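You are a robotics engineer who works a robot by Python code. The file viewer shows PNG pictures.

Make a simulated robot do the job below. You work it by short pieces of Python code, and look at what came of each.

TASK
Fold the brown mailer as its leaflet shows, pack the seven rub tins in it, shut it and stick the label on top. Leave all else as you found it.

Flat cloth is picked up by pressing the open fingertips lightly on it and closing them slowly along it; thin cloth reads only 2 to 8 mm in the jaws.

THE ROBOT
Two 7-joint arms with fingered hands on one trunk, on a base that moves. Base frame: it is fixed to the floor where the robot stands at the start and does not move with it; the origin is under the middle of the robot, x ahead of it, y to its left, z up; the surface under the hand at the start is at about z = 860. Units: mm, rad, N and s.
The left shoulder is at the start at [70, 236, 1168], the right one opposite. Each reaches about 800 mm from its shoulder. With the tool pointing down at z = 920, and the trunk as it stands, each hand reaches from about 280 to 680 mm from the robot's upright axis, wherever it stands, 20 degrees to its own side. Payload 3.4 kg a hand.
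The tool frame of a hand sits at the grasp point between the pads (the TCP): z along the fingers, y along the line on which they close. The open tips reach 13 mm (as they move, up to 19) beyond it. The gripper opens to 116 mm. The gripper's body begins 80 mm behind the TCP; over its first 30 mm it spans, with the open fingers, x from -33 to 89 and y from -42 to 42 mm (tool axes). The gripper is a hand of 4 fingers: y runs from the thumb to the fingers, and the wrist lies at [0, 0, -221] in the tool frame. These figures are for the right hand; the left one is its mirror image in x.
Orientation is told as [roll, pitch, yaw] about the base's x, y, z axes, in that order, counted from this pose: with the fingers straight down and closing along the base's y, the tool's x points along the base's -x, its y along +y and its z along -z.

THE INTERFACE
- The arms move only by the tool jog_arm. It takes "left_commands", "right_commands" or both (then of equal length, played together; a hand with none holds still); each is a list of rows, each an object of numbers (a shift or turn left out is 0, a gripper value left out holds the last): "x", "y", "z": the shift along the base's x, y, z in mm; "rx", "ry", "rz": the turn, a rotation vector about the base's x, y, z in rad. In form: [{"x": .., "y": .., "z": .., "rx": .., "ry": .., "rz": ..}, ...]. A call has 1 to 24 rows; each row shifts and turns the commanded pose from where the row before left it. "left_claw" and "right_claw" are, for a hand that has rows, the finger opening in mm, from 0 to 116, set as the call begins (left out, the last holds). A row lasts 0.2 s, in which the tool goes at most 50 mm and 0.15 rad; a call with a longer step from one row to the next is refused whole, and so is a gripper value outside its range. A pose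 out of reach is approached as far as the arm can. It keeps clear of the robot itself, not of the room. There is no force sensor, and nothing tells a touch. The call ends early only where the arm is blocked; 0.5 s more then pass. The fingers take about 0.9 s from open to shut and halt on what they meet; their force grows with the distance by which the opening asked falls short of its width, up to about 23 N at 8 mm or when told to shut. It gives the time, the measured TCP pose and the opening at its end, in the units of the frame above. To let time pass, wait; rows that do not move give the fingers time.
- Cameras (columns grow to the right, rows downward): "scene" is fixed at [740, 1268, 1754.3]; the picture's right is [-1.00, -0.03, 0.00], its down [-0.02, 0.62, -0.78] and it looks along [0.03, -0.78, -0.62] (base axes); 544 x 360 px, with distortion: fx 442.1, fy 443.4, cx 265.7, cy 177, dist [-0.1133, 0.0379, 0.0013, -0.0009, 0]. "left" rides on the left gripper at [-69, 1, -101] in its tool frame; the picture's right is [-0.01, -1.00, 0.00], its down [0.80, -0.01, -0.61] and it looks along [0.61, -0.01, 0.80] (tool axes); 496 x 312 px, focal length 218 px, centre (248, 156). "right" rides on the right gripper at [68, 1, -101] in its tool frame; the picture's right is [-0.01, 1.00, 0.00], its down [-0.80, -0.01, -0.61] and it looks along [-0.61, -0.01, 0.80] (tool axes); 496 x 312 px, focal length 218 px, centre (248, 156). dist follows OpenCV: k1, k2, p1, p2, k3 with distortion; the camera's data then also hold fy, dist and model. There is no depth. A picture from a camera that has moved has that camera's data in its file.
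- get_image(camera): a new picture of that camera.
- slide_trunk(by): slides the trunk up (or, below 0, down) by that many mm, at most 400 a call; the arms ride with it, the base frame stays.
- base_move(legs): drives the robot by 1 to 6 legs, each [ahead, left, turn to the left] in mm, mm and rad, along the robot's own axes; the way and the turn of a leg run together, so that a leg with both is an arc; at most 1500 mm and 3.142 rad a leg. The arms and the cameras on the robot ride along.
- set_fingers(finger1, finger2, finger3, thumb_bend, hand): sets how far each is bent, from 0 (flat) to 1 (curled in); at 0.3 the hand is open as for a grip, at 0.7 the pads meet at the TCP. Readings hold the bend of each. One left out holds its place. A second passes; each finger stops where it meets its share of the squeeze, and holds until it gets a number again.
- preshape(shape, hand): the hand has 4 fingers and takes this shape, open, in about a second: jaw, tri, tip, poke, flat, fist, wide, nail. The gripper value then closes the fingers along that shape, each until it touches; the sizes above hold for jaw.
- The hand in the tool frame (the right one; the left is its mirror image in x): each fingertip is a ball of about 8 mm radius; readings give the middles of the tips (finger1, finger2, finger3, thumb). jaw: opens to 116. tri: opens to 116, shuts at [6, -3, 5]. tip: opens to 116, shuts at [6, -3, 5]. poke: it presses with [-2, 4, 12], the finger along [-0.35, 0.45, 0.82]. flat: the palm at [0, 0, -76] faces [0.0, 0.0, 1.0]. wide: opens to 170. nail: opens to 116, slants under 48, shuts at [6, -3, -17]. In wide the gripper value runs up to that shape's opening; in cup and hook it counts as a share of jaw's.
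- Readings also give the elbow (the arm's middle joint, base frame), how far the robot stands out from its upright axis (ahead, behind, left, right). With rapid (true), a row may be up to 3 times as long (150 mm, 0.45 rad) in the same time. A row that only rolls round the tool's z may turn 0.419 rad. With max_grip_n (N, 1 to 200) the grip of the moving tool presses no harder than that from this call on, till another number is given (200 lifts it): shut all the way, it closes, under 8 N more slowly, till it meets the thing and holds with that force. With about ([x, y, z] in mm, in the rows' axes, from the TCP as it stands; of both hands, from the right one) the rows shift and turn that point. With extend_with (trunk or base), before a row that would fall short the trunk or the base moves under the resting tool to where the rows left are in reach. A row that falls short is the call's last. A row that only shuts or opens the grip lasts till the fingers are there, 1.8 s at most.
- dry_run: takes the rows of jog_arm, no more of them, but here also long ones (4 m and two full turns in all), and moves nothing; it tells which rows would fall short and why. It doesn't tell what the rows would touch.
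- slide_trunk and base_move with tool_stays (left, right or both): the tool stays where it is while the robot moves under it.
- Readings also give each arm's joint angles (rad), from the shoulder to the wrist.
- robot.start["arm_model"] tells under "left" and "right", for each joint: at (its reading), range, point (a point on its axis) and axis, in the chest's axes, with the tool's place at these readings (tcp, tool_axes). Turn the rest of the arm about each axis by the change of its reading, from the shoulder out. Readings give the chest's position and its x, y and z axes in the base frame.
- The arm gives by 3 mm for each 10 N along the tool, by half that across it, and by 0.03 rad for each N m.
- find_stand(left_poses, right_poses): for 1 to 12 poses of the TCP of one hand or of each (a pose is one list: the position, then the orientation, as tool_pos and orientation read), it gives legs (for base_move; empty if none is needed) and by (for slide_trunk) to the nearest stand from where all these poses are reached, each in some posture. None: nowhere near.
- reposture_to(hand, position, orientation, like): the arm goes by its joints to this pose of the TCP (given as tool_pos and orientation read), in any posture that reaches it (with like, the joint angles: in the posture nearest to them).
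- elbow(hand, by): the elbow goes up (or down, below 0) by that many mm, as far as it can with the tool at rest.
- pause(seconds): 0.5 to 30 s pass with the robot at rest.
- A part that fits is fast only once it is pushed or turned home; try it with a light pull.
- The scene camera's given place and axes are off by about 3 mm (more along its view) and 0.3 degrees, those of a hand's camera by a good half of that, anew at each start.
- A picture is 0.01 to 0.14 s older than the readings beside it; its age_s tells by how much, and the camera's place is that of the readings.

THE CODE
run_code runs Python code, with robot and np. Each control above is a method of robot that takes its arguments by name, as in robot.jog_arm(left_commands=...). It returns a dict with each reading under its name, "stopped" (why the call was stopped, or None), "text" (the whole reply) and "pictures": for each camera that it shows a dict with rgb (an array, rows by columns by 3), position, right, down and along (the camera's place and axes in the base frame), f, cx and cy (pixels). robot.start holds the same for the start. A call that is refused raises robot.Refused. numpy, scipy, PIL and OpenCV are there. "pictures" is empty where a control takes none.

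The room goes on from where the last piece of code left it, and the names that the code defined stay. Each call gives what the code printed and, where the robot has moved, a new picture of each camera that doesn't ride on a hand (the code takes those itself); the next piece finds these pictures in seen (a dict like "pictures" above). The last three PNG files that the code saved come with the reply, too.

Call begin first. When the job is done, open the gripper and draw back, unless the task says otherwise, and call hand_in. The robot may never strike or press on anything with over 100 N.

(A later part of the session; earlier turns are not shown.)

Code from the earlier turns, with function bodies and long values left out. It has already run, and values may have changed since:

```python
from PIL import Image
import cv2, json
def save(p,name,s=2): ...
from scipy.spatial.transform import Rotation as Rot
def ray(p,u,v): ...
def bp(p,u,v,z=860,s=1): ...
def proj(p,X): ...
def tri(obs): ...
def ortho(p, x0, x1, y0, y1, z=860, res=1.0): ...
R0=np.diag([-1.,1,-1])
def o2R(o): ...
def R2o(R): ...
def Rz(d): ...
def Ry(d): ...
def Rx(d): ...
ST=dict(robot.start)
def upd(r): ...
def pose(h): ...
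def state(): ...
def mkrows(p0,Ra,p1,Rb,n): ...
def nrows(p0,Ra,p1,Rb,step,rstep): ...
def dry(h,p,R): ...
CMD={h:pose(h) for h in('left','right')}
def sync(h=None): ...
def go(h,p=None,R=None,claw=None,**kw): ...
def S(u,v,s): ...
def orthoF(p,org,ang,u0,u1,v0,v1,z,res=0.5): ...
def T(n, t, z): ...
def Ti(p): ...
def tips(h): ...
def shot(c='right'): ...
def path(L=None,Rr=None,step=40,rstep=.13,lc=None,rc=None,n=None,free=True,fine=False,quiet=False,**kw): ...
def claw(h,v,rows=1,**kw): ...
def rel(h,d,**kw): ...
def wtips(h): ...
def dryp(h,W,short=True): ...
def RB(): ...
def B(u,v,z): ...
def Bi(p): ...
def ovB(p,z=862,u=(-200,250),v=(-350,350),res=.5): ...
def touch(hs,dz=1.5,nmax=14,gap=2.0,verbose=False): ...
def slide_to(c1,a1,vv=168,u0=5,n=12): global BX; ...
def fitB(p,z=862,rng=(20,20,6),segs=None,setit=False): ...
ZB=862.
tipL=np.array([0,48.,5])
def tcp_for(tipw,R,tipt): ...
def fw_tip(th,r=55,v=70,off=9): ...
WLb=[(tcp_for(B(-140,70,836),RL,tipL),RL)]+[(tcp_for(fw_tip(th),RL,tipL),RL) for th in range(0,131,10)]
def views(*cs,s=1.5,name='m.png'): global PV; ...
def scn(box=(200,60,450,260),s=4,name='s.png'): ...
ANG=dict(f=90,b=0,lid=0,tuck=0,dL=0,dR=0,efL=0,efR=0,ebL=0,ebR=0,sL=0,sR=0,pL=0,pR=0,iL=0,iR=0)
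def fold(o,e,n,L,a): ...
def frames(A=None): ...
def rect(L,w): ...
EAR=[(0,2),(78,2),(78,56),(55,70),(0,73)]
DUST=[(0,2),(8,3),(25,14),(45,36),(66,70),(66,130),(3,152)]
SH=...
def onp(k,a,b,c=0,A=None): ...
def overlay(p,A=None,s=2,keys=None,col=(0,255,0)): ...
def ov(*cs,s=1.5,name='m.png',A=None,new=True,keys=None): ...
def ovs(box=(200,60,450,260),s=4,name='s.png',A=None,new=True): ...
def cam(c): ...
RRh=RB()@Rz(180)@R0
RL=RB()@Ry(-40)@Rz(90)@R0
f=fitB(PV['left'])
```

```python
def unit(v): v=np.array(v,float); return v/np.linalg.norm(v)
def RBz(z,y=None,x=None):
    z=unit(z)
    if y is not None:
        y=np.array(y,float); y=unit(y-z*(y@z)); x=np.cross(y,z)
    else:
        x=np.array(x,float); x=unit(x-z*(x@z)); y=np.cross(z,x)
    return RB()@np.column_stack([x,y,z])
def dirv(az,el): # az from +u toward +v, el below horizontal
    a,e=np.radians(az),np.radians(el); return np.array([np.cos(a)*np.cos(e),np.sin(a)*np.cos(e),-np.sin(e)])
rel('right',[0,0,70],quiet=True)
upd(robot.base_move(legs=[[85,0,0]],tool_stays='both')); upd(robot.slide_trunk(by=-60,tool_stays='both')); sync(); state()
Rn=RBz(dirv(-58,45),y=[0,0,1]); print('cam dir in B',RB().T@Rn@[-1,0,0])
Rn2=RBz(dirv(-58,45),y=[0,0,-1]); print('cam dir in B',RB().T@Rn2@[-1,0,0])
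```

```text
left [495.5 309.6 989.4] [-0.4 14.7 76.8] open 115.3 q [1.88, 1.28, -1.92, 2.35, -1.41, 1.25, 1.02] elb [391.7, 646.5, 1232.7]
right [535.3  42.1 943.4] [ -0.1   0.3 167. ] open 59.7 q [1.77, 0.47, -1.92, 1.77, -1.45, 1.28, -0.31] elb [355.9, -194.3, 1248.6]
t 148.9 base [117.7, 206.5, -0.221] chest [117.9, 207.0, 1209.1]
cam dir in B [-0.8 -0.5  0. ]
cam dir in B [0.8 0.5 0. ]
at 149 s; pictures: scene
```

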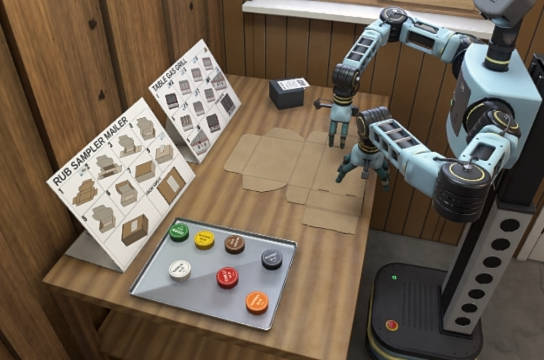

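```python
RRh=RB()@Rz(0)@R0
go('left',B(40,230,1010),RB()@Rx(-15)@Rz(60)@R0)
print(dryp('right',[(B(-5,0,960),RB()@Rz(90)@R0),(B(-5,0,960),RRh),(B(-5,0,875),None)]))
def lid_tip(th,dl,s=80,v=112,off=9):
    t=np.radians(th); l=np.radians(th+dl)
    return B(82+77*np.cos(t)+s*np.cos(l)+off*np.sin(l),v,ZB-1+77*np.sin(t)+s*np.sin(l)-off*np.cos(l))
def nout(a): a=np.radians(a); return np.array([np.sin(a),0,-np.cos(a)])
Rn=RBz(dirv(-62,48),y=[0,0,-1]); t60=np.array([0,38.,5])
W=[(tcp_for(B(200,200,920),Rn,t60),Rn),(tcp_for(B(205,190,869),Rn,t60),Rn)]
t116=np.array([0,66.,5])
for th,dl,az,el in [(15,8,-68,30),(40,20,-70,15),(65,24,-72,8),(85,24,-75,8)]:
    R=RBz(dirv(az,el),y=nout(th+dl)); W.append((tcp_for(lid_tip(th,dl),R,t60),R))
print(dryp('left',W))
```

```text
every row is in reach
left hand would fall short: row 6 (row 6: joint 7 at its end (1 is at the shoulder); short by 10.0 mm and 0.087 rad; another posture of the arm reaches the last pose; with extend_with the robot looks for a place from which the rows are in reach)
at 151 s; pictures: scene
```

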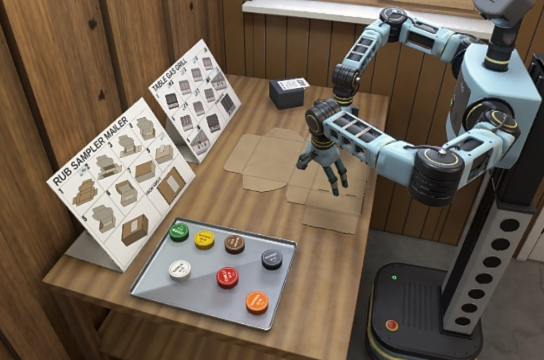

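```python
AM=robot.start['arm_model']
def fk(h,q,full=False):
    m=AM[h]; R=np.eye(3); t=np.zeros(3); ax=[];pt=[]
    for i in range(7):
        a=np.array(m['axis'][i]); a=a/np.linalg.norm(a); p=np.array(m['point'][i])
        ax.append(R@a); pt.append(R@p+t)
        Ri=Rot.from_rotvec(a*(q[i]-m['at'][i])).as_matrix()
        t=R@(p-Ri@p)+t; R=R@Ri
    C=np.array(ST['chest axes']).T; c=np.array(ST['chest position'])
    p=C@(R@np.array(m['tcp'])+t)+c; Rt=C@R@np.array(m['tool_axes']).T
    u,_,vt=np.linalg.svd(Rt); Rt=u@vt
    if full: return p,Rt,np.array(ax)@C.T,np.array(pt)@C.T+c
    return p,Rt
def ik(h,q,p,R,it=40):
    q=np.array(q,float); rg=np.array(AM[h]['range'])
    for k in range(it):
        p0,R_,ax,pt=fk(h,q,True)
        e=np.r_[(p-p0)/300,Rot.from_matrix(R@R_.T).as_rotvec()]
        if np.linalg.norm(e)<1e-3: break
        J=np.vstack([np.cross(ax,p0-pt).T/300,ax.T])
        mid=rg.mean(1); half=(rg[:,1]-rg[:,0])/2; w=1/(1+8*((q-mid)/half)**8)
        dq=w*(J.T@np.linalg.solve((J*w)@J.T+1e-3*np.eye(6),e*min(1,.3/np.linalg.norm(e))))
        q=np.clip(q+dq,rg[:,0],rg[:,1])
    return q,np.linalg.norm(e)
def sim(h,W,q=None,pr=True):
    q=np.array(ST[h+'_joint angles']) if q is None else q; cur=fk(h,q)
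    for p,R in W:
        p=cur[0] if p is None else np.array(p); R=cur[1] if R is None else R
        n=nrows(*cur,p,R,40,.15); rv=Rot.from_matrix(R@cur[1].T).as_rotvec(); em=0
        for i in range(1,n+1):
            q,e=ik(h,q,cur[0]+(p-cur[0])*i/n,Rot.from_rotvec(rv*i/n).as_matrix()@cur[1]); em=max(em,e)
        cur=(p,R)
        if pr:
            pt=fk(h,q,True)[3]; print(np.round(q,2).tolist(),'err %.3f'%em,'elb',Bi(pt[3]).round(),'wr',Bi(pt[5]).round())
    return q
for h in('left','right'): print(fk(h,ST[h+'_joint angles'])[0]-pose(h)[0])
sim('left',W)
print()
F=Rz(180)
sim('left',[(p,R@F) for p,R in W])
```

```text
[-2.  -0.4  2.4]
[-2.8  0.8  2.1]
[1.41, 0.75, -1.63, 1.19, -1.04, 0.85, -0.94] err 0.001 elb [-142.  402. 1173.] wr [ 142.  309. 1114.]
[1.31, 0.66, -1.62, 1.07, -1.01, 0.8, -1.03] err 0.000 elb [-133.  383. 1148.] wr [ 147.  299. 1063.]
[1.14, 0.58, -1.34, 1.03, -0.85, 0.8, -1.78] err 0.000 elb [-132.  363. 1113.] wr [ 151.  272. 1047.]
[0.83, 0.81, -0.99, 1.45, -0.8, 0.77, -2.49] err 0.000 elb [-197.  417. 1081.] wr [  84.  302. 1050.]
[0.37, 0.82, -0.52, 1.74, -0.95, 0.85, -2.93] err 0.000 elb [-265.  422. 1034.] wr [  19.  314. 1041.]
[0.06, 0.18, 0.13, 1.89, -1.57, 1.48, -3.0] err 0.096 elb [-310.  285.  943.] wr [ -22.  321. 1035.]

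[1.59, 0.72, -1.93, 1.19, -0.77, 0.76, 2.1] err 0.001 elb [-135.  398. 1204.] wr [ 142.  309. 1114.]
[1.47, 0.64, -1.91, 1.07, -0.73, 0.71, 2.0] err 0.000 elb [-125.  379. 1175.] wr [ 147.  299. 1063.]
[1.27, 0.59, -1.59, 1.03, -0.59, 0.73, 1.26] err 0.000 elb [-125.  366. 1136.] wr [ 151.  272. 1047.]
[1.02, 0.87, -1.28, 1.45, -0.53, 0.69, 0.5] err 0.000 elb [-187.  427. 1113.] wr [  84.  302. 1050.]
[0.73, 1.04, -1.04, 1.74, -0.46, 0.66, -0.1] err 0.000 elb [-244.  456. 1099.] wr [  19.  314. 1041.]
[0.54, 1.14, -0.93, 1.89, -0.45, 0.68, -0.5] err 0.000 elb [-278.  472. 1103.] wr [ -22.  321. 1034.]
at 151 s; pictures: none, as the robot has not moved
```

```python
def forkpose(th,dl,az,el,roll,op,s=80,v=112):
    R=RBz(dirv(az,el),y=nout(roll)); return (tcp_for(lid_tip(th,dl,s,v),R,[0,op/2+8,5]),R)
W2=W[:2]+[forkpose(*a) for a in [(15,8,-68,32,10,90),(40,20,-70,22,30,116),(65,24,-72,22,48,116),(85,24,-75,25,62,116),(105,24,-75,32,75,116),(120,24,-75,42,85,116),(138,24,-75,55,90,116)]]
sim('left',W2); print(dryp('left',W2))
```

```text
[1.41, 0.75, -1.63, 1.19, -1.04, 0.85, -0.94] err 0.001 elb [-142.  402. 1173.] wr [ 142.  309. 1114.]
[1.31, 0.66, -1.62, 1.07, -1.01, 0.8, -1.03] err 0.000 elb [-133.  383. 1148.] wr [ 147.  299. 1063.]
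[1.22, 0.54, -1.41, 0.99, -0.85, 0.81, -1.46] err 0.000 elb [-121.  354. 1129.] wr [ 162.  261. 1068.]
[1.14, 0.86, -1.28, 1.53, -0.83, 0.69, -1.72] err 0.000 elb [-175.  425. 1134.] wr [  91.  278. 1112.]
[1.07, 1.1, -1.22, 1.92, -0.9, 0.62, -1.94] err 0.000 elb [-228.  466. 1147.] wr [  15.  281. 1132.]
[0.98, 1.27, -1.19, 2.14, -0.96, 0.61, -2.18] err 0.000 elb [-267.  485. 1158.] wr [ -39.  285. 1134.]
[0.94, 1.41, -1.23, 2.35, -1.18, 0.57, -2.28] err 0.000 elb [-300.  497. 1175.] wr [ -94.  277. 1129.]
[0.95, 1.45, -1.29, 2.47, -1.49, 0.65, -2.21] err 0.000 elb [-309.  499. 1181.] wr [-124.  262. 1128.]
[0.95, 1.38, -1.34, 2.51, -1.83, 0.85, -2.0] err 0.084 elb [-295.  495. 1169.] wr [-137.  240. 1118.]
left hand would fall short: row 9 (row 9: joint 4 at its end (1 is at the shoulder); short by 30.0 mm and 0.14 rad; the last pose is in reach with the trunk moved by 50.0 mm; with extend_with the robot looks for a place from which the rows are in reach)
at 151 s; pictures: scene
```

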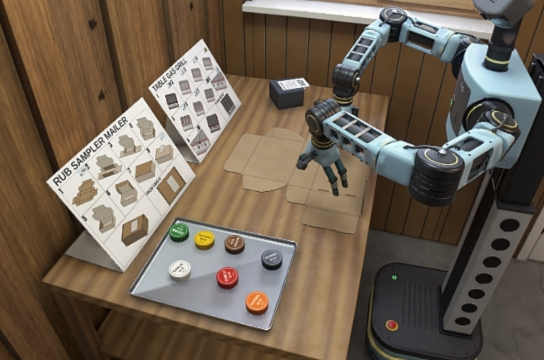

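```python
path(Rr=[(B(-5,-10,960),RB()@Rz(90)@R0),(B(-5,0,960),RRh)],rc=80)
PV['right']=cam('right'); print(fitB(PV['right']))
go('right',B(-5,0,882),RRh,fine=True,step=20); touch(['right'],gap=3.5)
Rn=RBz(dirv(-58,48),y=[0,0,-1])
go('left',tcp_for(B(200,200,920),Rn,t60),Rn,claw=60)
go('left',tcp_for(B(205,194,878),Rn,t60),Rn,fine=True,step=15)
print([Bi(t) for t in wtips('left')])
ov('left','right'); ovs()
```

```text
({'c': array([421.3,  -7.7]), 'a': np.float64(-2.4425284598412733)}, np.float64(1.016), np.float64(15.6))
right touch: cmd 873.0 meas 875.8 tips z [871.1 871.9 872.6 872.4] 
[array([221.3, 203.3, 879.8]), array([188.9, 184.1, 880. ]), array([218.9, 135.2, 931.2]), array([250.8, 155.4, 930. ])]
at 168 s; pictures: scene, m.png, s.png
```

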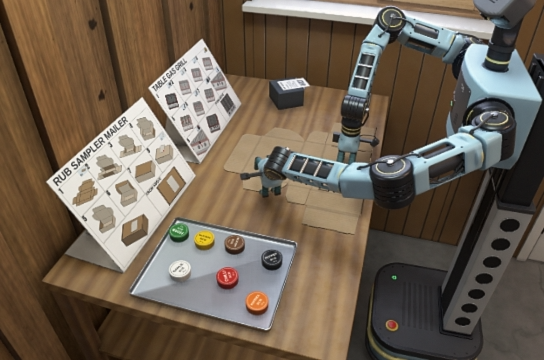

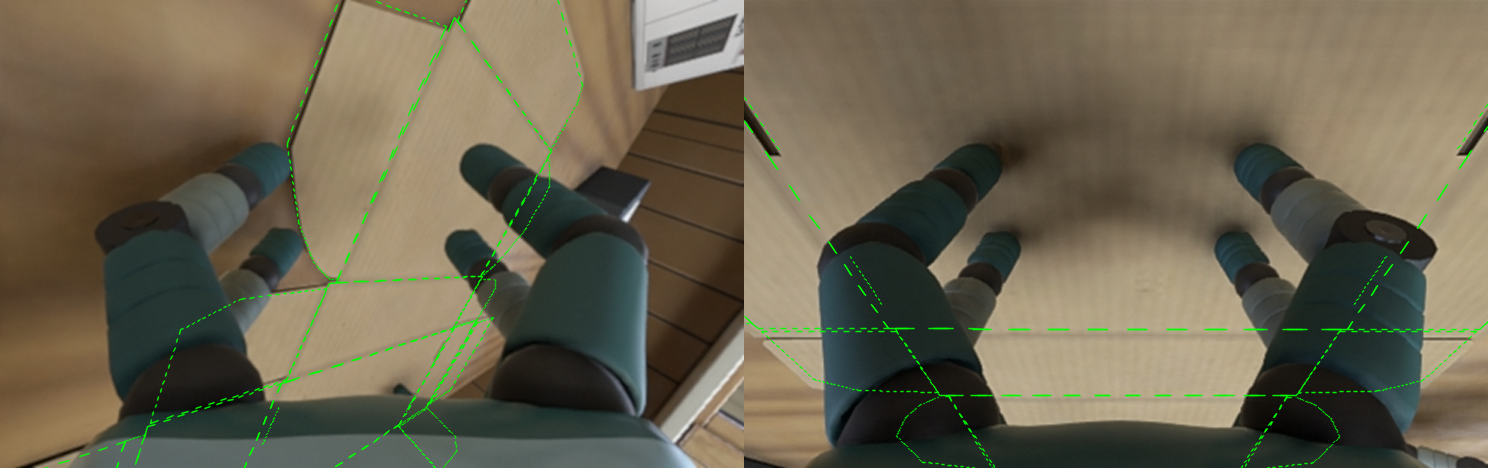

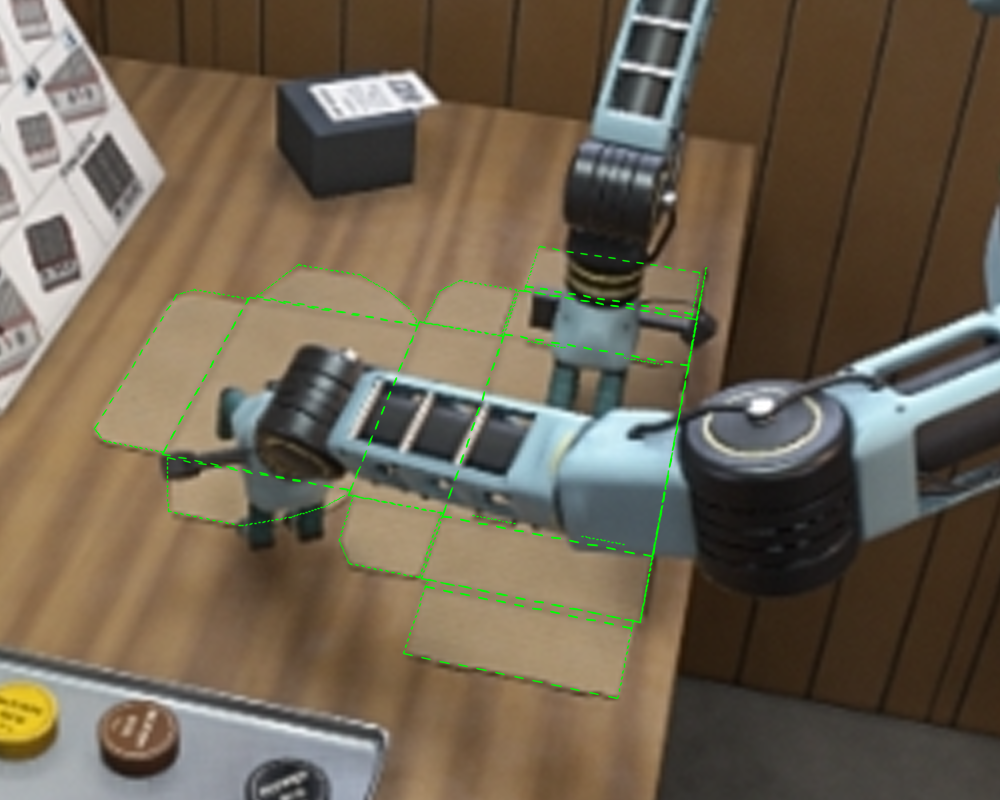

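```python
rel('left',[0,0,-6],quiet=True)
touch(['left'],dz=1.0,gap=1.8,verbose=True)
print(tips('left'))
d=RB()@dirv(-58,0)
def zoomL(c='left',box=(100,70,260,200),s=5):
    PV[c]=cam(c); return np.array(Image.fromarray(PV[c]['rgb']).crop(box).resize(((box[2]-box[0])*s,(box[3]-box[1])*s),Image.BICUBIC))
ims=[]
for dd in (11,4,4):
    rel('left',d*dd,step=4,quiet=True); print([Bi(t) for t in wtips('left')[:2]],tips('left')[:2].tolist()); ims.append(zoomL(s=3))
Image.fromarray(np.hstack(ims)).save('m.png')
```

```text
left 900.1 900.3 -1.2
left 899.1 900.4 -0.1
left 898.1 900.6 1.1
left 897.1 900.9 2.4
left touch: cmd 897.1 meas 900.9 tips z [872.2 872.4 923.6 922.4] 
[[-19.2  37.8   4.6]
 [ 18.5  38.4   3.9]
 [ 19.2 -38.4   4.1]
 [-18.5 -37.6   4.7]]
[array([225.9, 194.8, 869.2]), array([193.5, 175.5, 869.6])] [[-19.2, 37.8, 4.6], [18.5, 38.4, 3.9]]
[array([229.8, 191.3, 870. ]), array([197.2, 171.6, 868.7])] [[-19.2, 37.8, 4.6], [18.9, 39.2, 5.3]]
[array([230.6, 189.4, 870.9]), array([198.3, 168.3, 870.5])] [[-19.2, 37.8, 4.6], [19.3, 37.7, 5.5]]
at 175 s; pictures: scene, m.png
```

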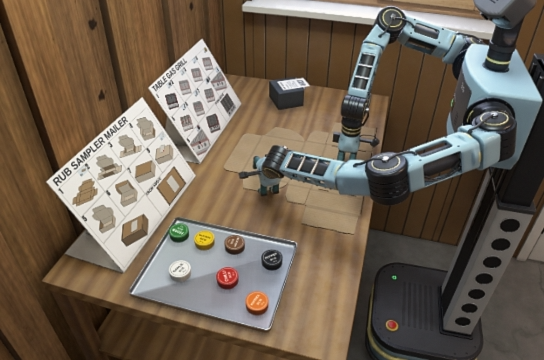

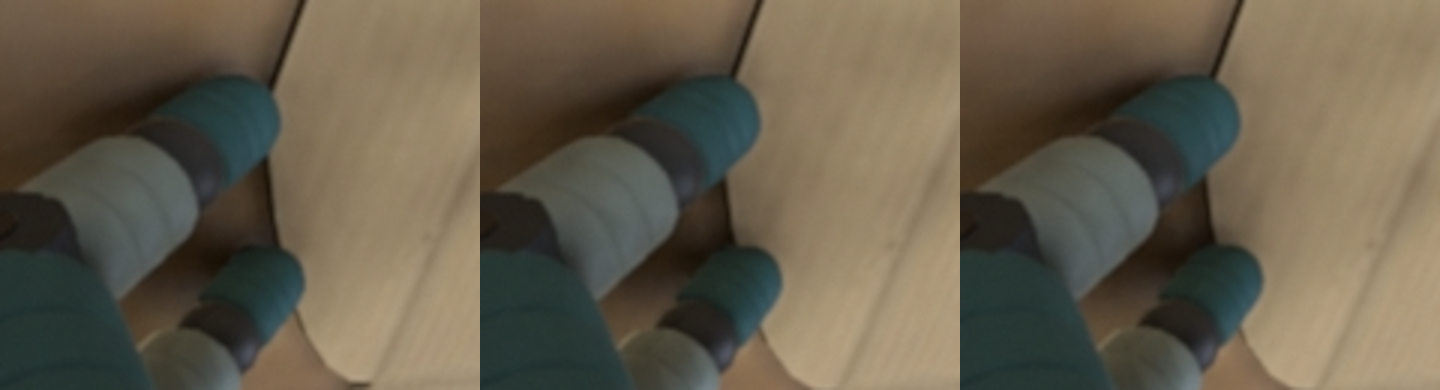

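```python
ims=[]
for dd,dz in ((2,6),(2,7),(2,8)):
    rel('left',d*dd+[0,0,dz],step=2.5,quiet=True); print([Bi(t) for t in wtips('left')[:2]],tips('left')[:2].tolist()); ims.append(zoomL(s=3))
Image.fromarray(np.hstack(ims)).save('m.png'); ov('left','right',name='m2.png')
```

```text
[array([233.2, 187.1, 874. ]), array([200. , 167.1, 873.6])] [[-19.3, 39.1, 5.4], [19.4, 40.0, 5.4]]
[array([234.1, 183.6, 881.8]), array([202.8, 163.1, 882.3])] [[-18.3, 38.6, 5.0], [19.1, 37.8, 5.2]]
[array([233.8, 182.3, 890.1]), array([202.5, 161.8, 890.6])] [[-18.3, 38.6, 5.0], [19.1, 37.8, 5.2]]
at 178 s; pictures: scene, m.png, m2.png
```

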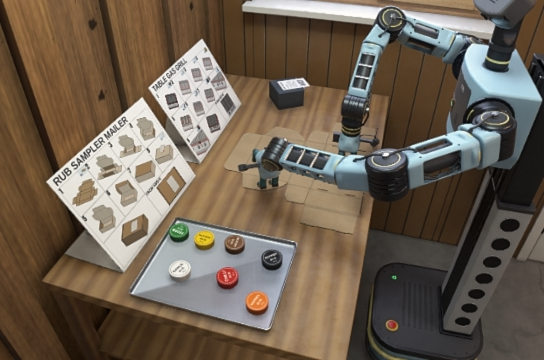

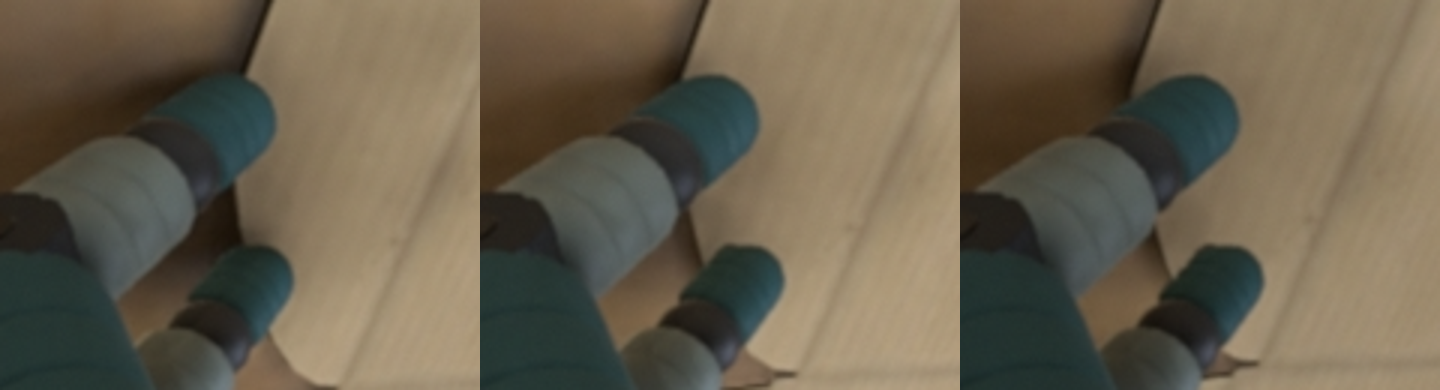

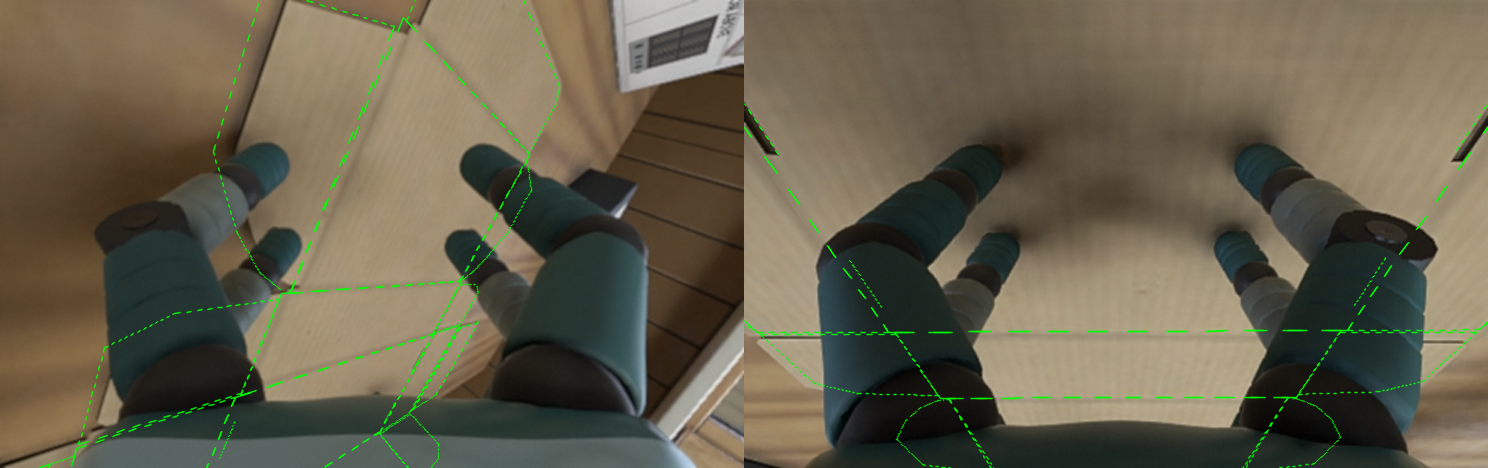

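```python
go('left',tcp_for(B(190,240,900),Rn,t60),Rn,step=15)
ov('left',s=3); ovs(box=(210,120,370,240),s=6)
```

```text
at 180 s; pictures: scene, m.png, s.png
```

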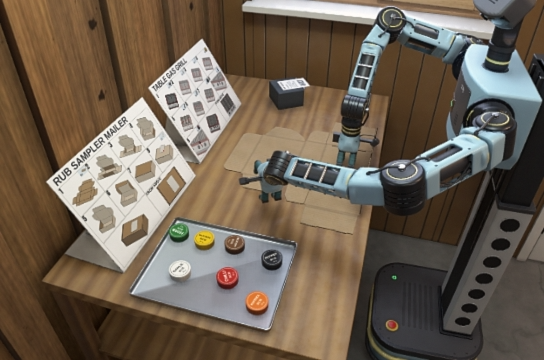

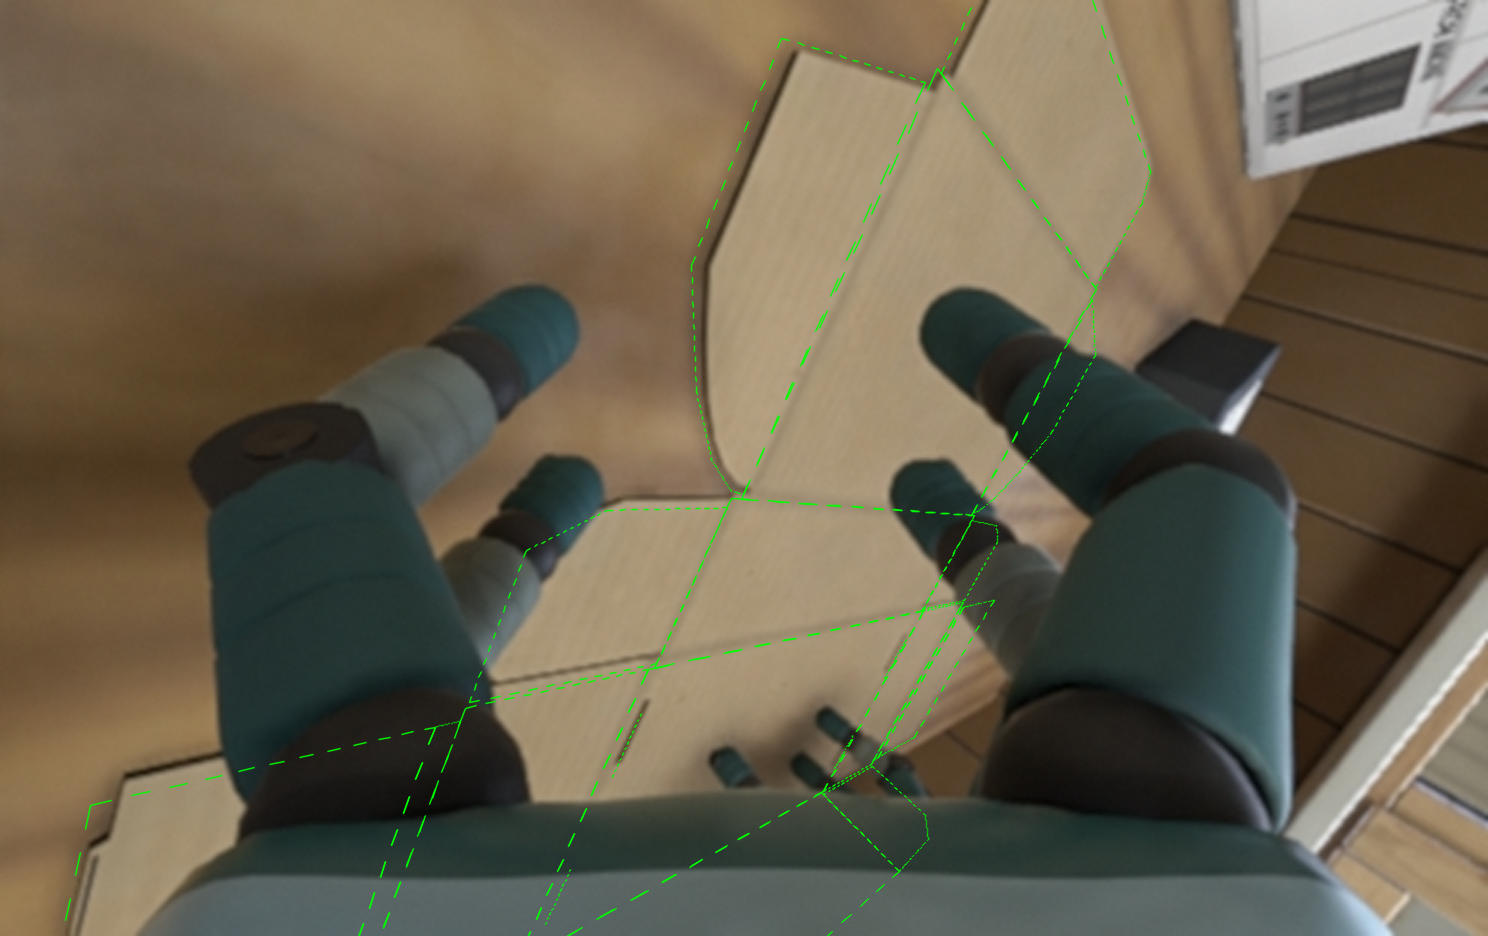

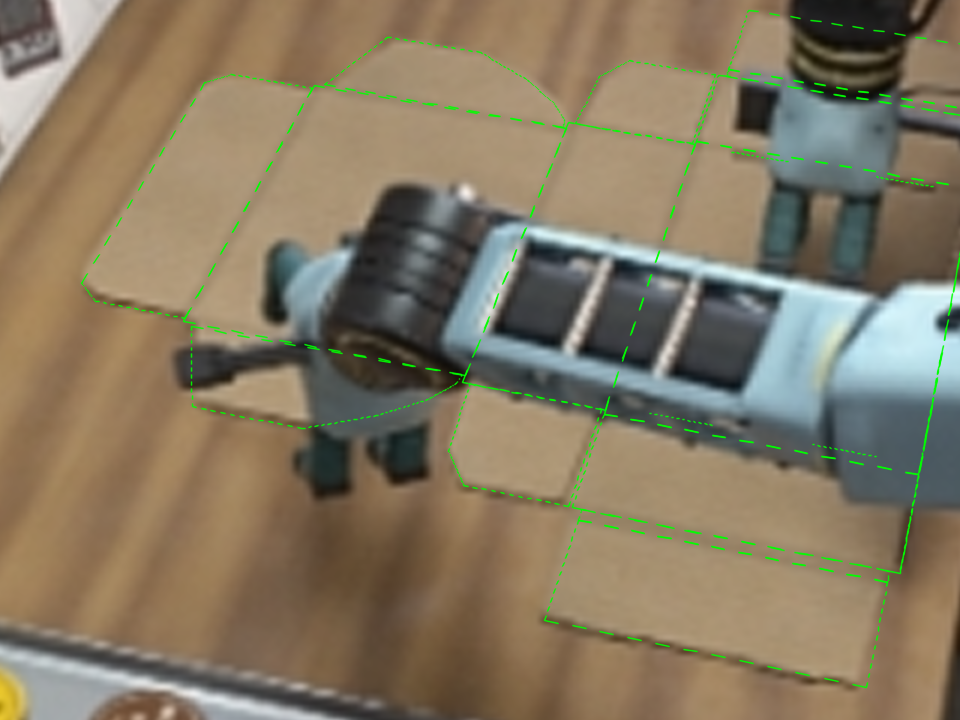

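```python
upd(robot.preshape(shape='nail',hand='left')); claw('left',40)
tn=tips('left')[:2].mean(0); print(tips('left'))
Rn=RBz(dirv(-58,76),y=[0,0,-1])
Wn=[(tcp_for(B(200,197,905),Rn,tn),Rn),(tcp_for(B(205,190,876),Rn,tn),Rn)]
print(dryp('left',Wn))
path(L=Wn,fine=True,step=20)
for i in range(5):
    rel('left',[0,0,-3],quiet=True); print((CMD['left'][0]+Rn@tn)[2].round(1),wtips('left')[:,2])
views('left')
```

```text
[[-18.9  26.2 -14.9]
 [ 19.3  25.3 -15.5]
 [ 18.7 -26.1 -14.5]
 [-19.2 -26.3 -15.9]]
every row is in reach
873.0 [872.1 873.1 886.3 885.6]
870.0 [868.9 869.9 883.3 882.6]
867.0 [867.9 868.2 881.6 880.9]
864.0 [868.8 869.1 881.  880.3]
861.0 [869.  869.3 881.  880.3]
at 191 s; pictures: scene, m.png
```

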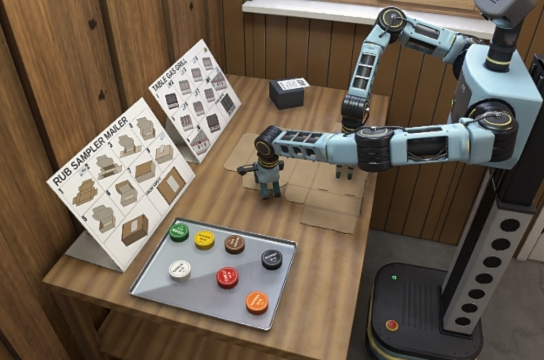

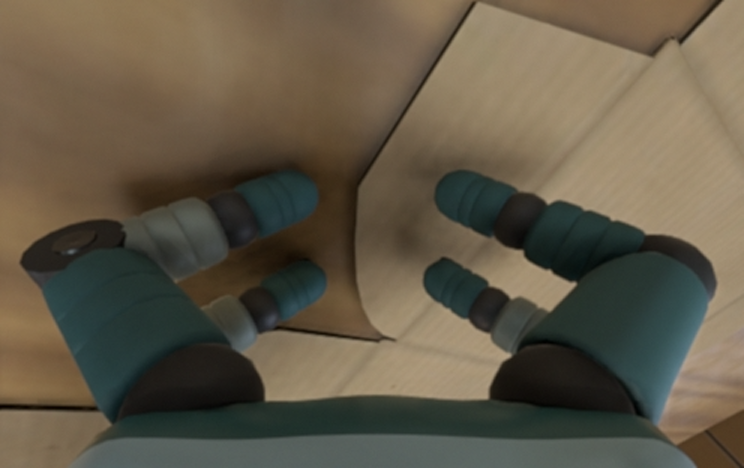

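```python
rel('left',[0,0,3.5],quiet=True)
ims=[]
for dd in (12,4,4):
    rel('left',d*dd,step=4,quiet=True); print([Bi(t) for t in wtips('left')[:2]],tips('left')[:2].tolist()); ims.append(zoomL(s=3,box=(140,90,300,240)))
for dd,dz in ((1,7),(1,6),(1,6)):
    rel('left',d*dd+[0,0,dz],step=2.5,quiet=True); print([Bi(t) for t in wtips('left')[:2]],tips('left')[:2].tolist()); ims.append(zoomL(s=3,box=(140,90,300,240)))
Image.fromarray(np.vstack([np.hstack(ims[:3]),np.hstack(ims[3:])])).save('m.png')
```

```text
[array([226.6, 192.5, 869.3]), array([193.8, 173. , 868.8])] [[-18.8, 26.3, -15.0], [19.3, 27.1, -14.8]]
[array([227.6, 188.1, 869.3]), array([195.8, 168.4, 869.5])] [[-18.4, 26.3, -16.0], [19.0, 26.3, -16.2]]
[array([230.7, 185.6, 868.9]), array([198.7, 165.9, 868. ])] [[-18.4, 26.3, -16.0], [19.2, 26.8, -15.2]]
[array([233.1, 184.6, 872.4]), array([200.1, 165.4, 870.4])] [[-19.8, 26.8, -16.1], [18.4, 28.2, -14.2]]
[array([233.1, 182.4, 877.4]), array([200.9, 162.3, 877.6])] [[-18.7, 25.9, -15.8], [19.3, 25.6, -15.9]]
[array([233.7, 181.4, 882.5]), array([201.4, 161.3, 882.7])] [[-18.7, 25.9, -15.8], [19.3, 25.6, -15.9]]
at 198 s; pictures: scene, m.png
```

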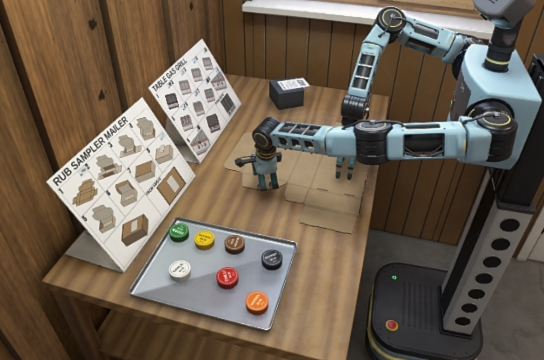

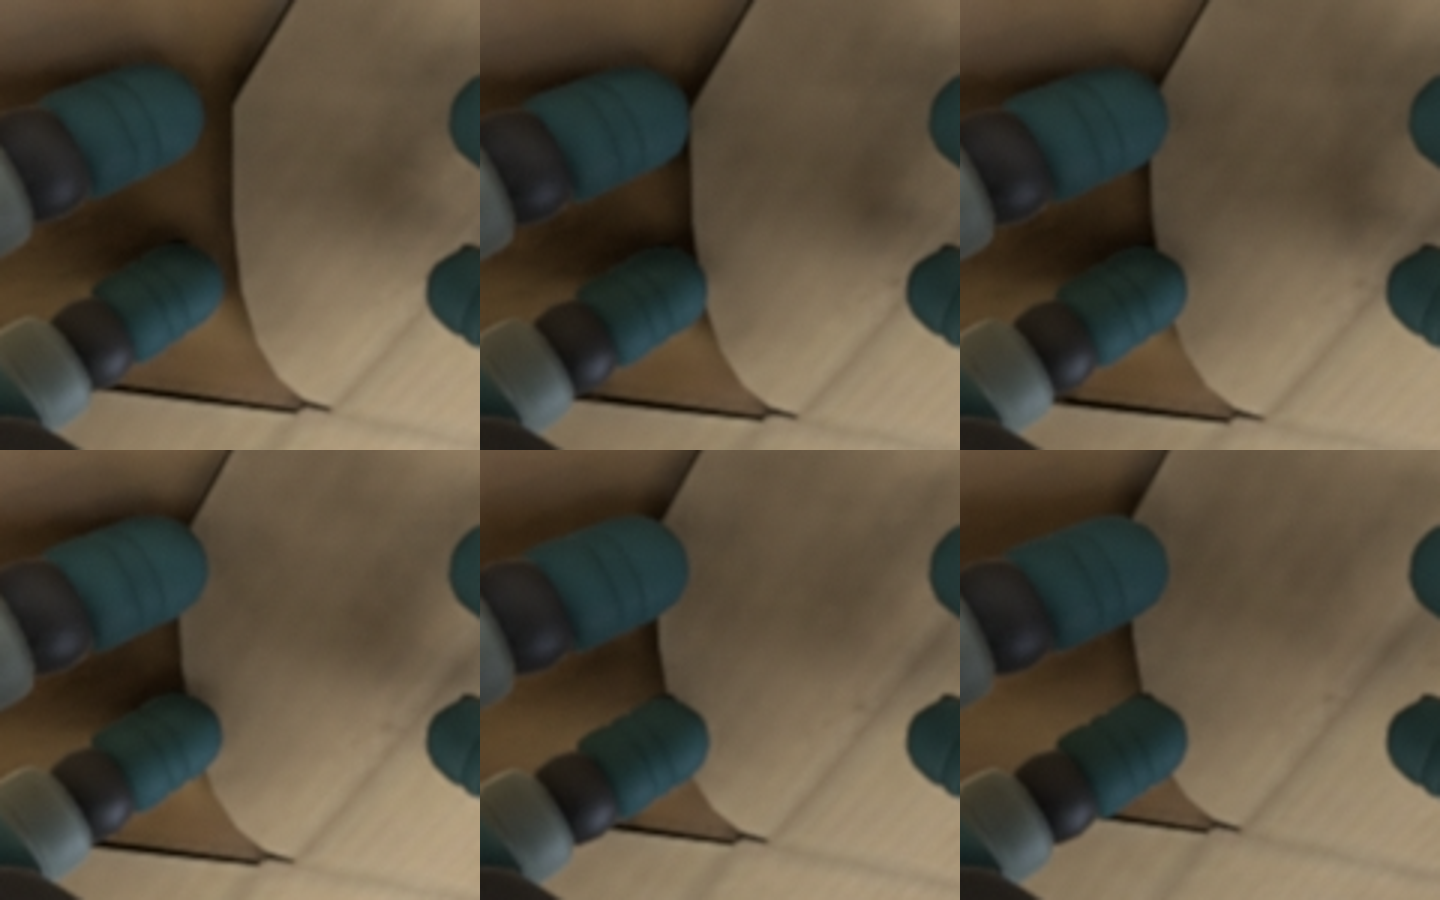

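```python
rel('left',d*2+[0,0,15],step=3,quiet=True); print([Bi(t) for t in wtips('left')[:2]])
ov('left',s=2)
```

```text
[array([234.8, 180.6, 898.5]), array([202.7, 160.3, 898.7])]
at 199 s; pictures: scene, m.png
```

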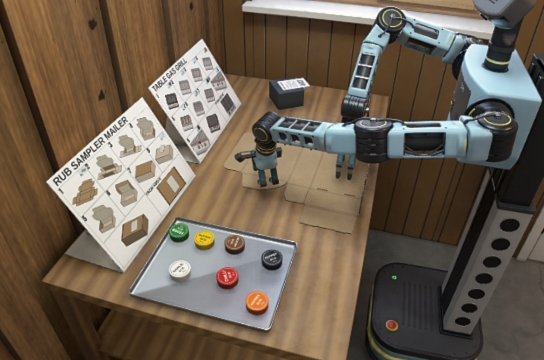

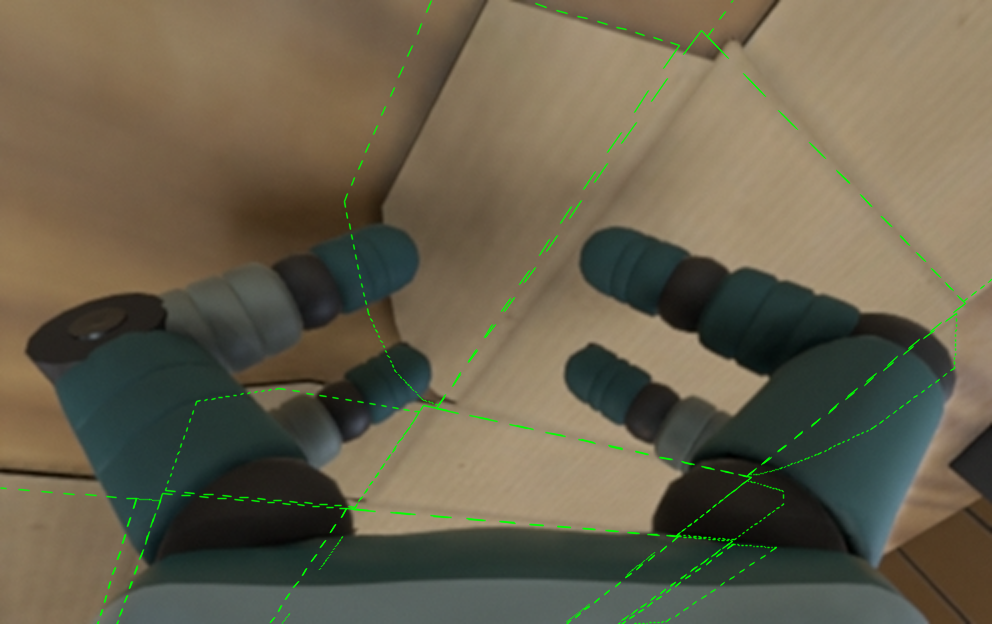

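```python
rel('left',RB()@np.array([0,-2.5,8]),step=3,quiet=True)
ims=[zoomL(s=2,box=(60,40,320,260))]
print(ST['left_bend'])
for b in (0.3,0.55,0.63):
    upd(robot.set_fingers(finger2=b,hand='left')); print(b,ST['left_bend'],tips('left')[:2].tolist(),[Bi(t) for t in wtips('left')[:2]])
    ims.append(zoomL(s=2,box=(60,40,320,260)))
Image.fromarray(np.vstack([np.hstack(ims[:2]),np.hstack(ims[2:])])).save('m.png')
```

```text
[0.6, 0.6, 0.6, 0.48]
0.3 [0.6, 0.62, 0.6, 0.48] [[-18.7, 25.9, -15.8], [18.6, 21.5, -5.4]] [array([233.8, 177.3, 906.2]), array([205.6, 152. , 897.2])]
0.55 [0.6, 0.56, 0.6, 0.48] [[-18.7, 25.9, -15.8], [19.7, 28.3, 4.0]] [array([233.8, 177.3, 906.2]), array([202.4, 155.1, 886.4])]
0.63 [0.6, 0.63, 0.6, 0.48] [[-18.7, 25.9, -15.8], [19.2, 18.0, 5.4]] [array([233.8, 177.3, 906.2]), array([208.2, 146.6, 887.5])]
at 204 s; pictures: scene, m.png
```

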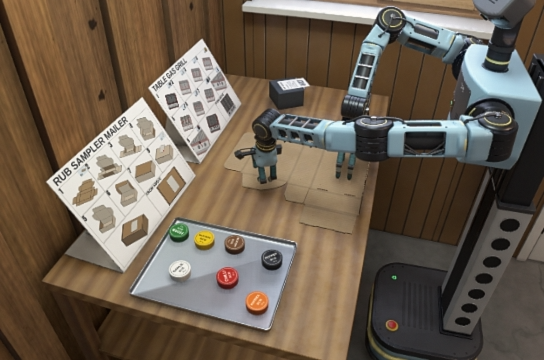

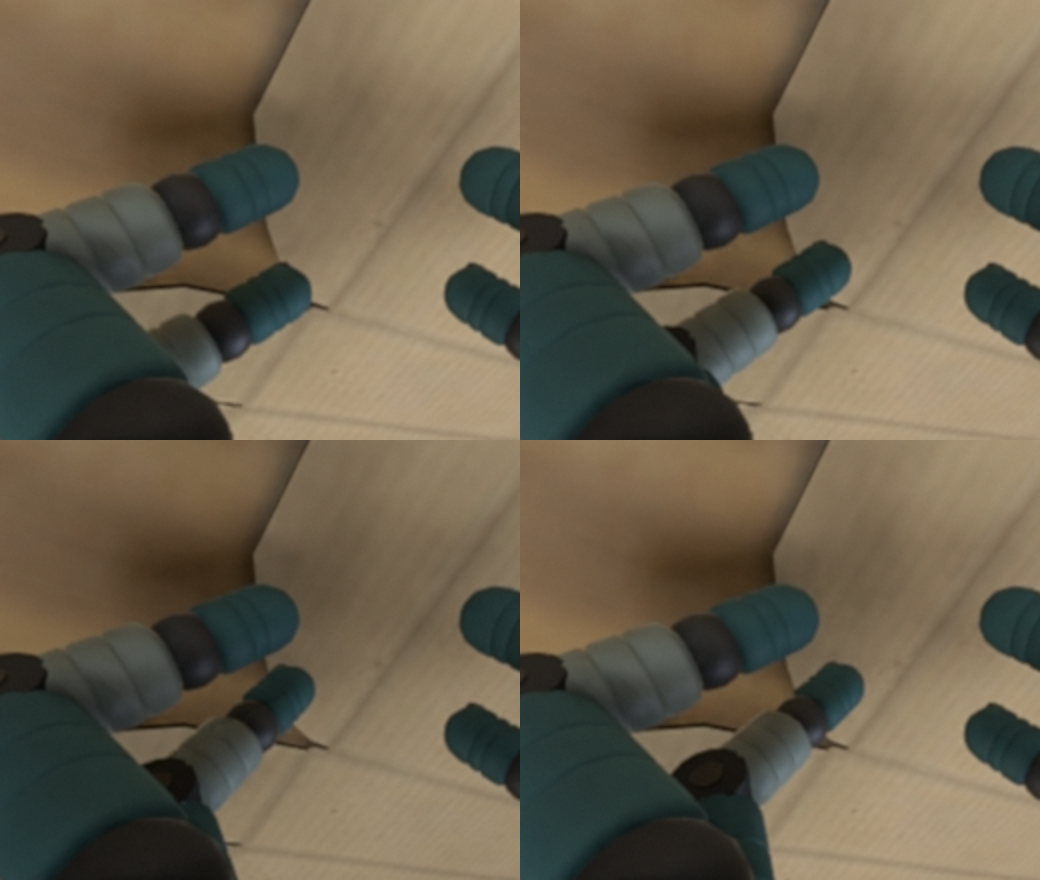

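```python
rel('left',RB()@np.array([-10,30,25]),step=10,quiet=True)
upd(robot.preshape(shape='jaw',hand='left')); print(ST['left_bend'])
Rv=RBz(dirv(-30,40),y=[-.5,-.87,0]); print(RB().T@Rv@[-1,0,0])
if (RB().T@Rv@[-1,0,0])[2]<0: Rv=Rv@Rz(180)
print(dryp('left',[(B(190,205,905),Rv)]))
go('left',B(180,215,930),Rv)
ov('left',s=3); ovs(box=(210,120,370,240),s=6)
```

```text
[0.31, 0.31, 0.31, 0.31]
[-0.6  0.3 -0.8]
every row is in reach
at 210 s; pictures: scene, m.png, s.png
```

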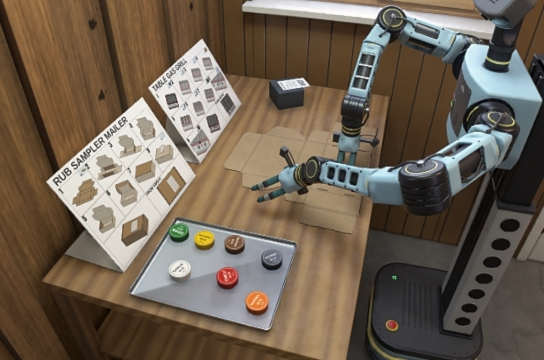

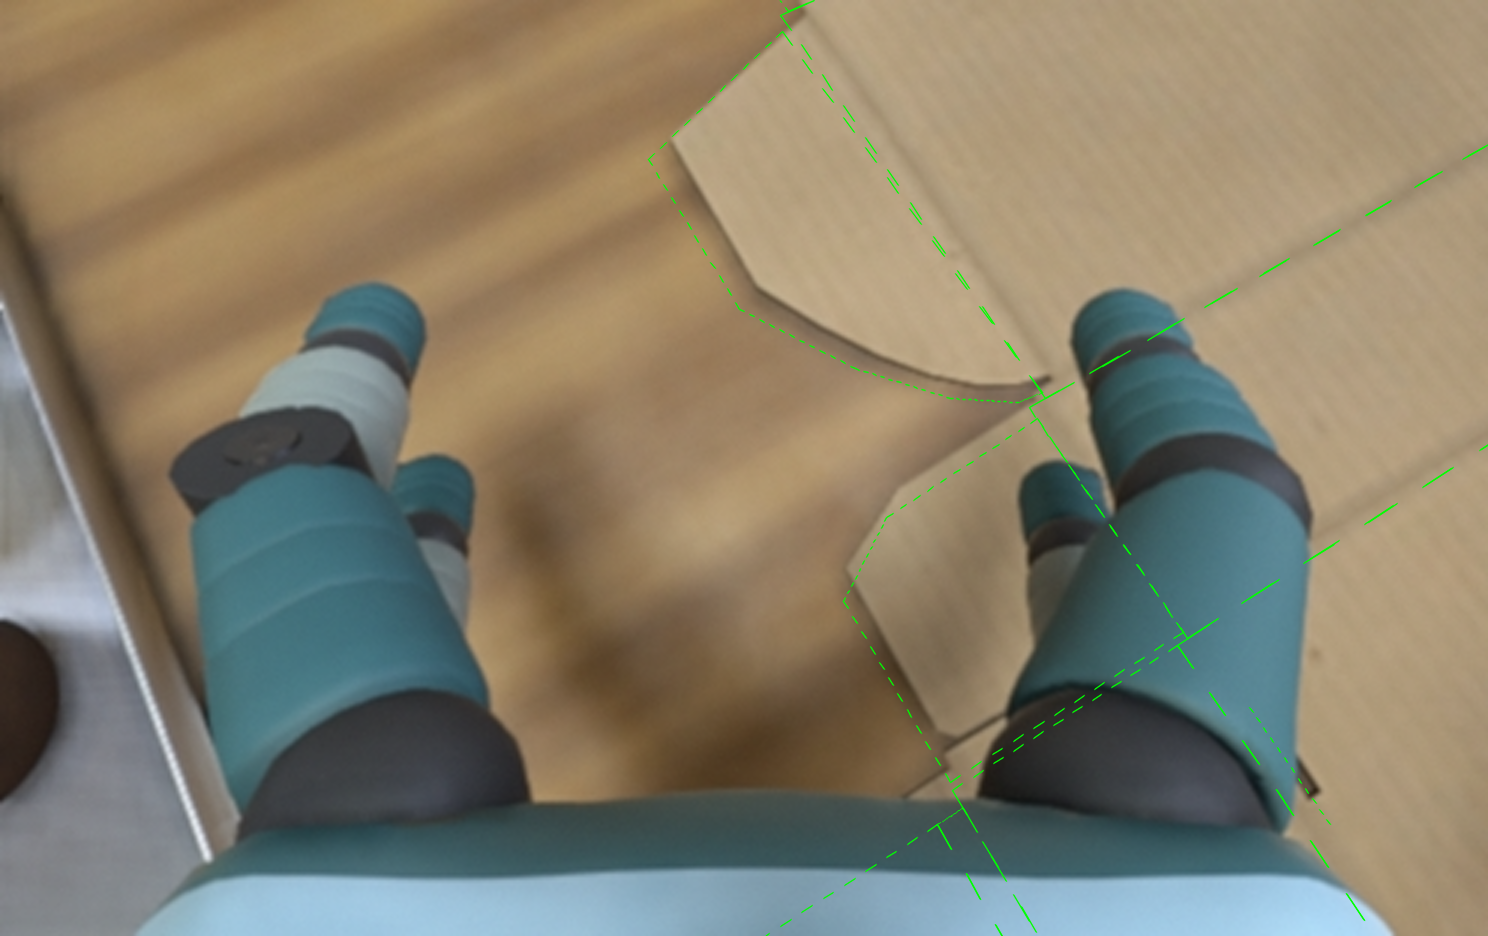

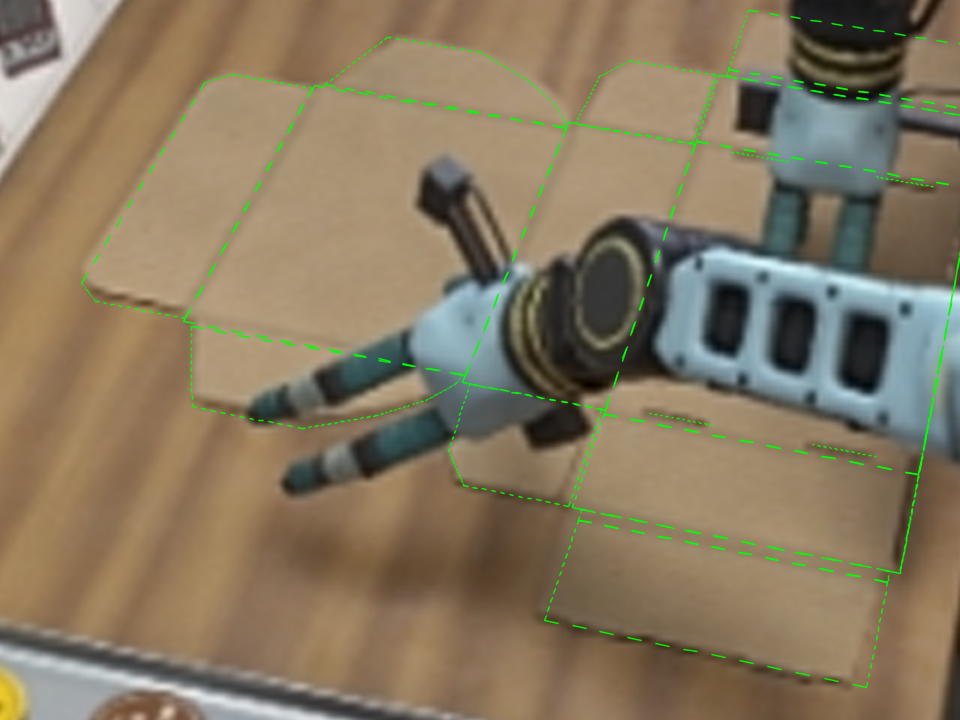

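```python
go('left',B(170,290,960),RBz(dirv(-70,35),y=[0,0,-1]),claw=90)
rel('right',[0,0,110],quiet=True,step=25)
RRp=RB()@Rz(90)@R0
go('right',B(-60,-60,990),RRp,claw=60)
PV['right']=cam('right'); f=fitB(PV['right']); print(f); BX=f[0]
ov('right',s=2,new=False); state()
```

```text
({'c': array([417.1,  -5.7]), 'a': np.float64(-5.221977797904562)}, np.float64(1.0), np.float64(14.8))
left [759.2 345.  958.4] [-54.8  -0.2   5. ] open 89.9 q [1.4, 0.97, -1.71, 1.06, -0.5, 1.08, -1.6] elb [450.6, 589.4, 1173.3]
right [445.7  67.3 989.6] [-0.2  0.  74.7] open 59.4 q [2.05, 0.51, -2.0, 2.14, -1.31, 1.21, 1.54] elb [329.2, -196.3, 1312.4]
t 216.8 base [117.7, 206.5, -0.221] chest [117.9, 206.6, 1206.9]
at 217 s; pictures: scene, m.png
```

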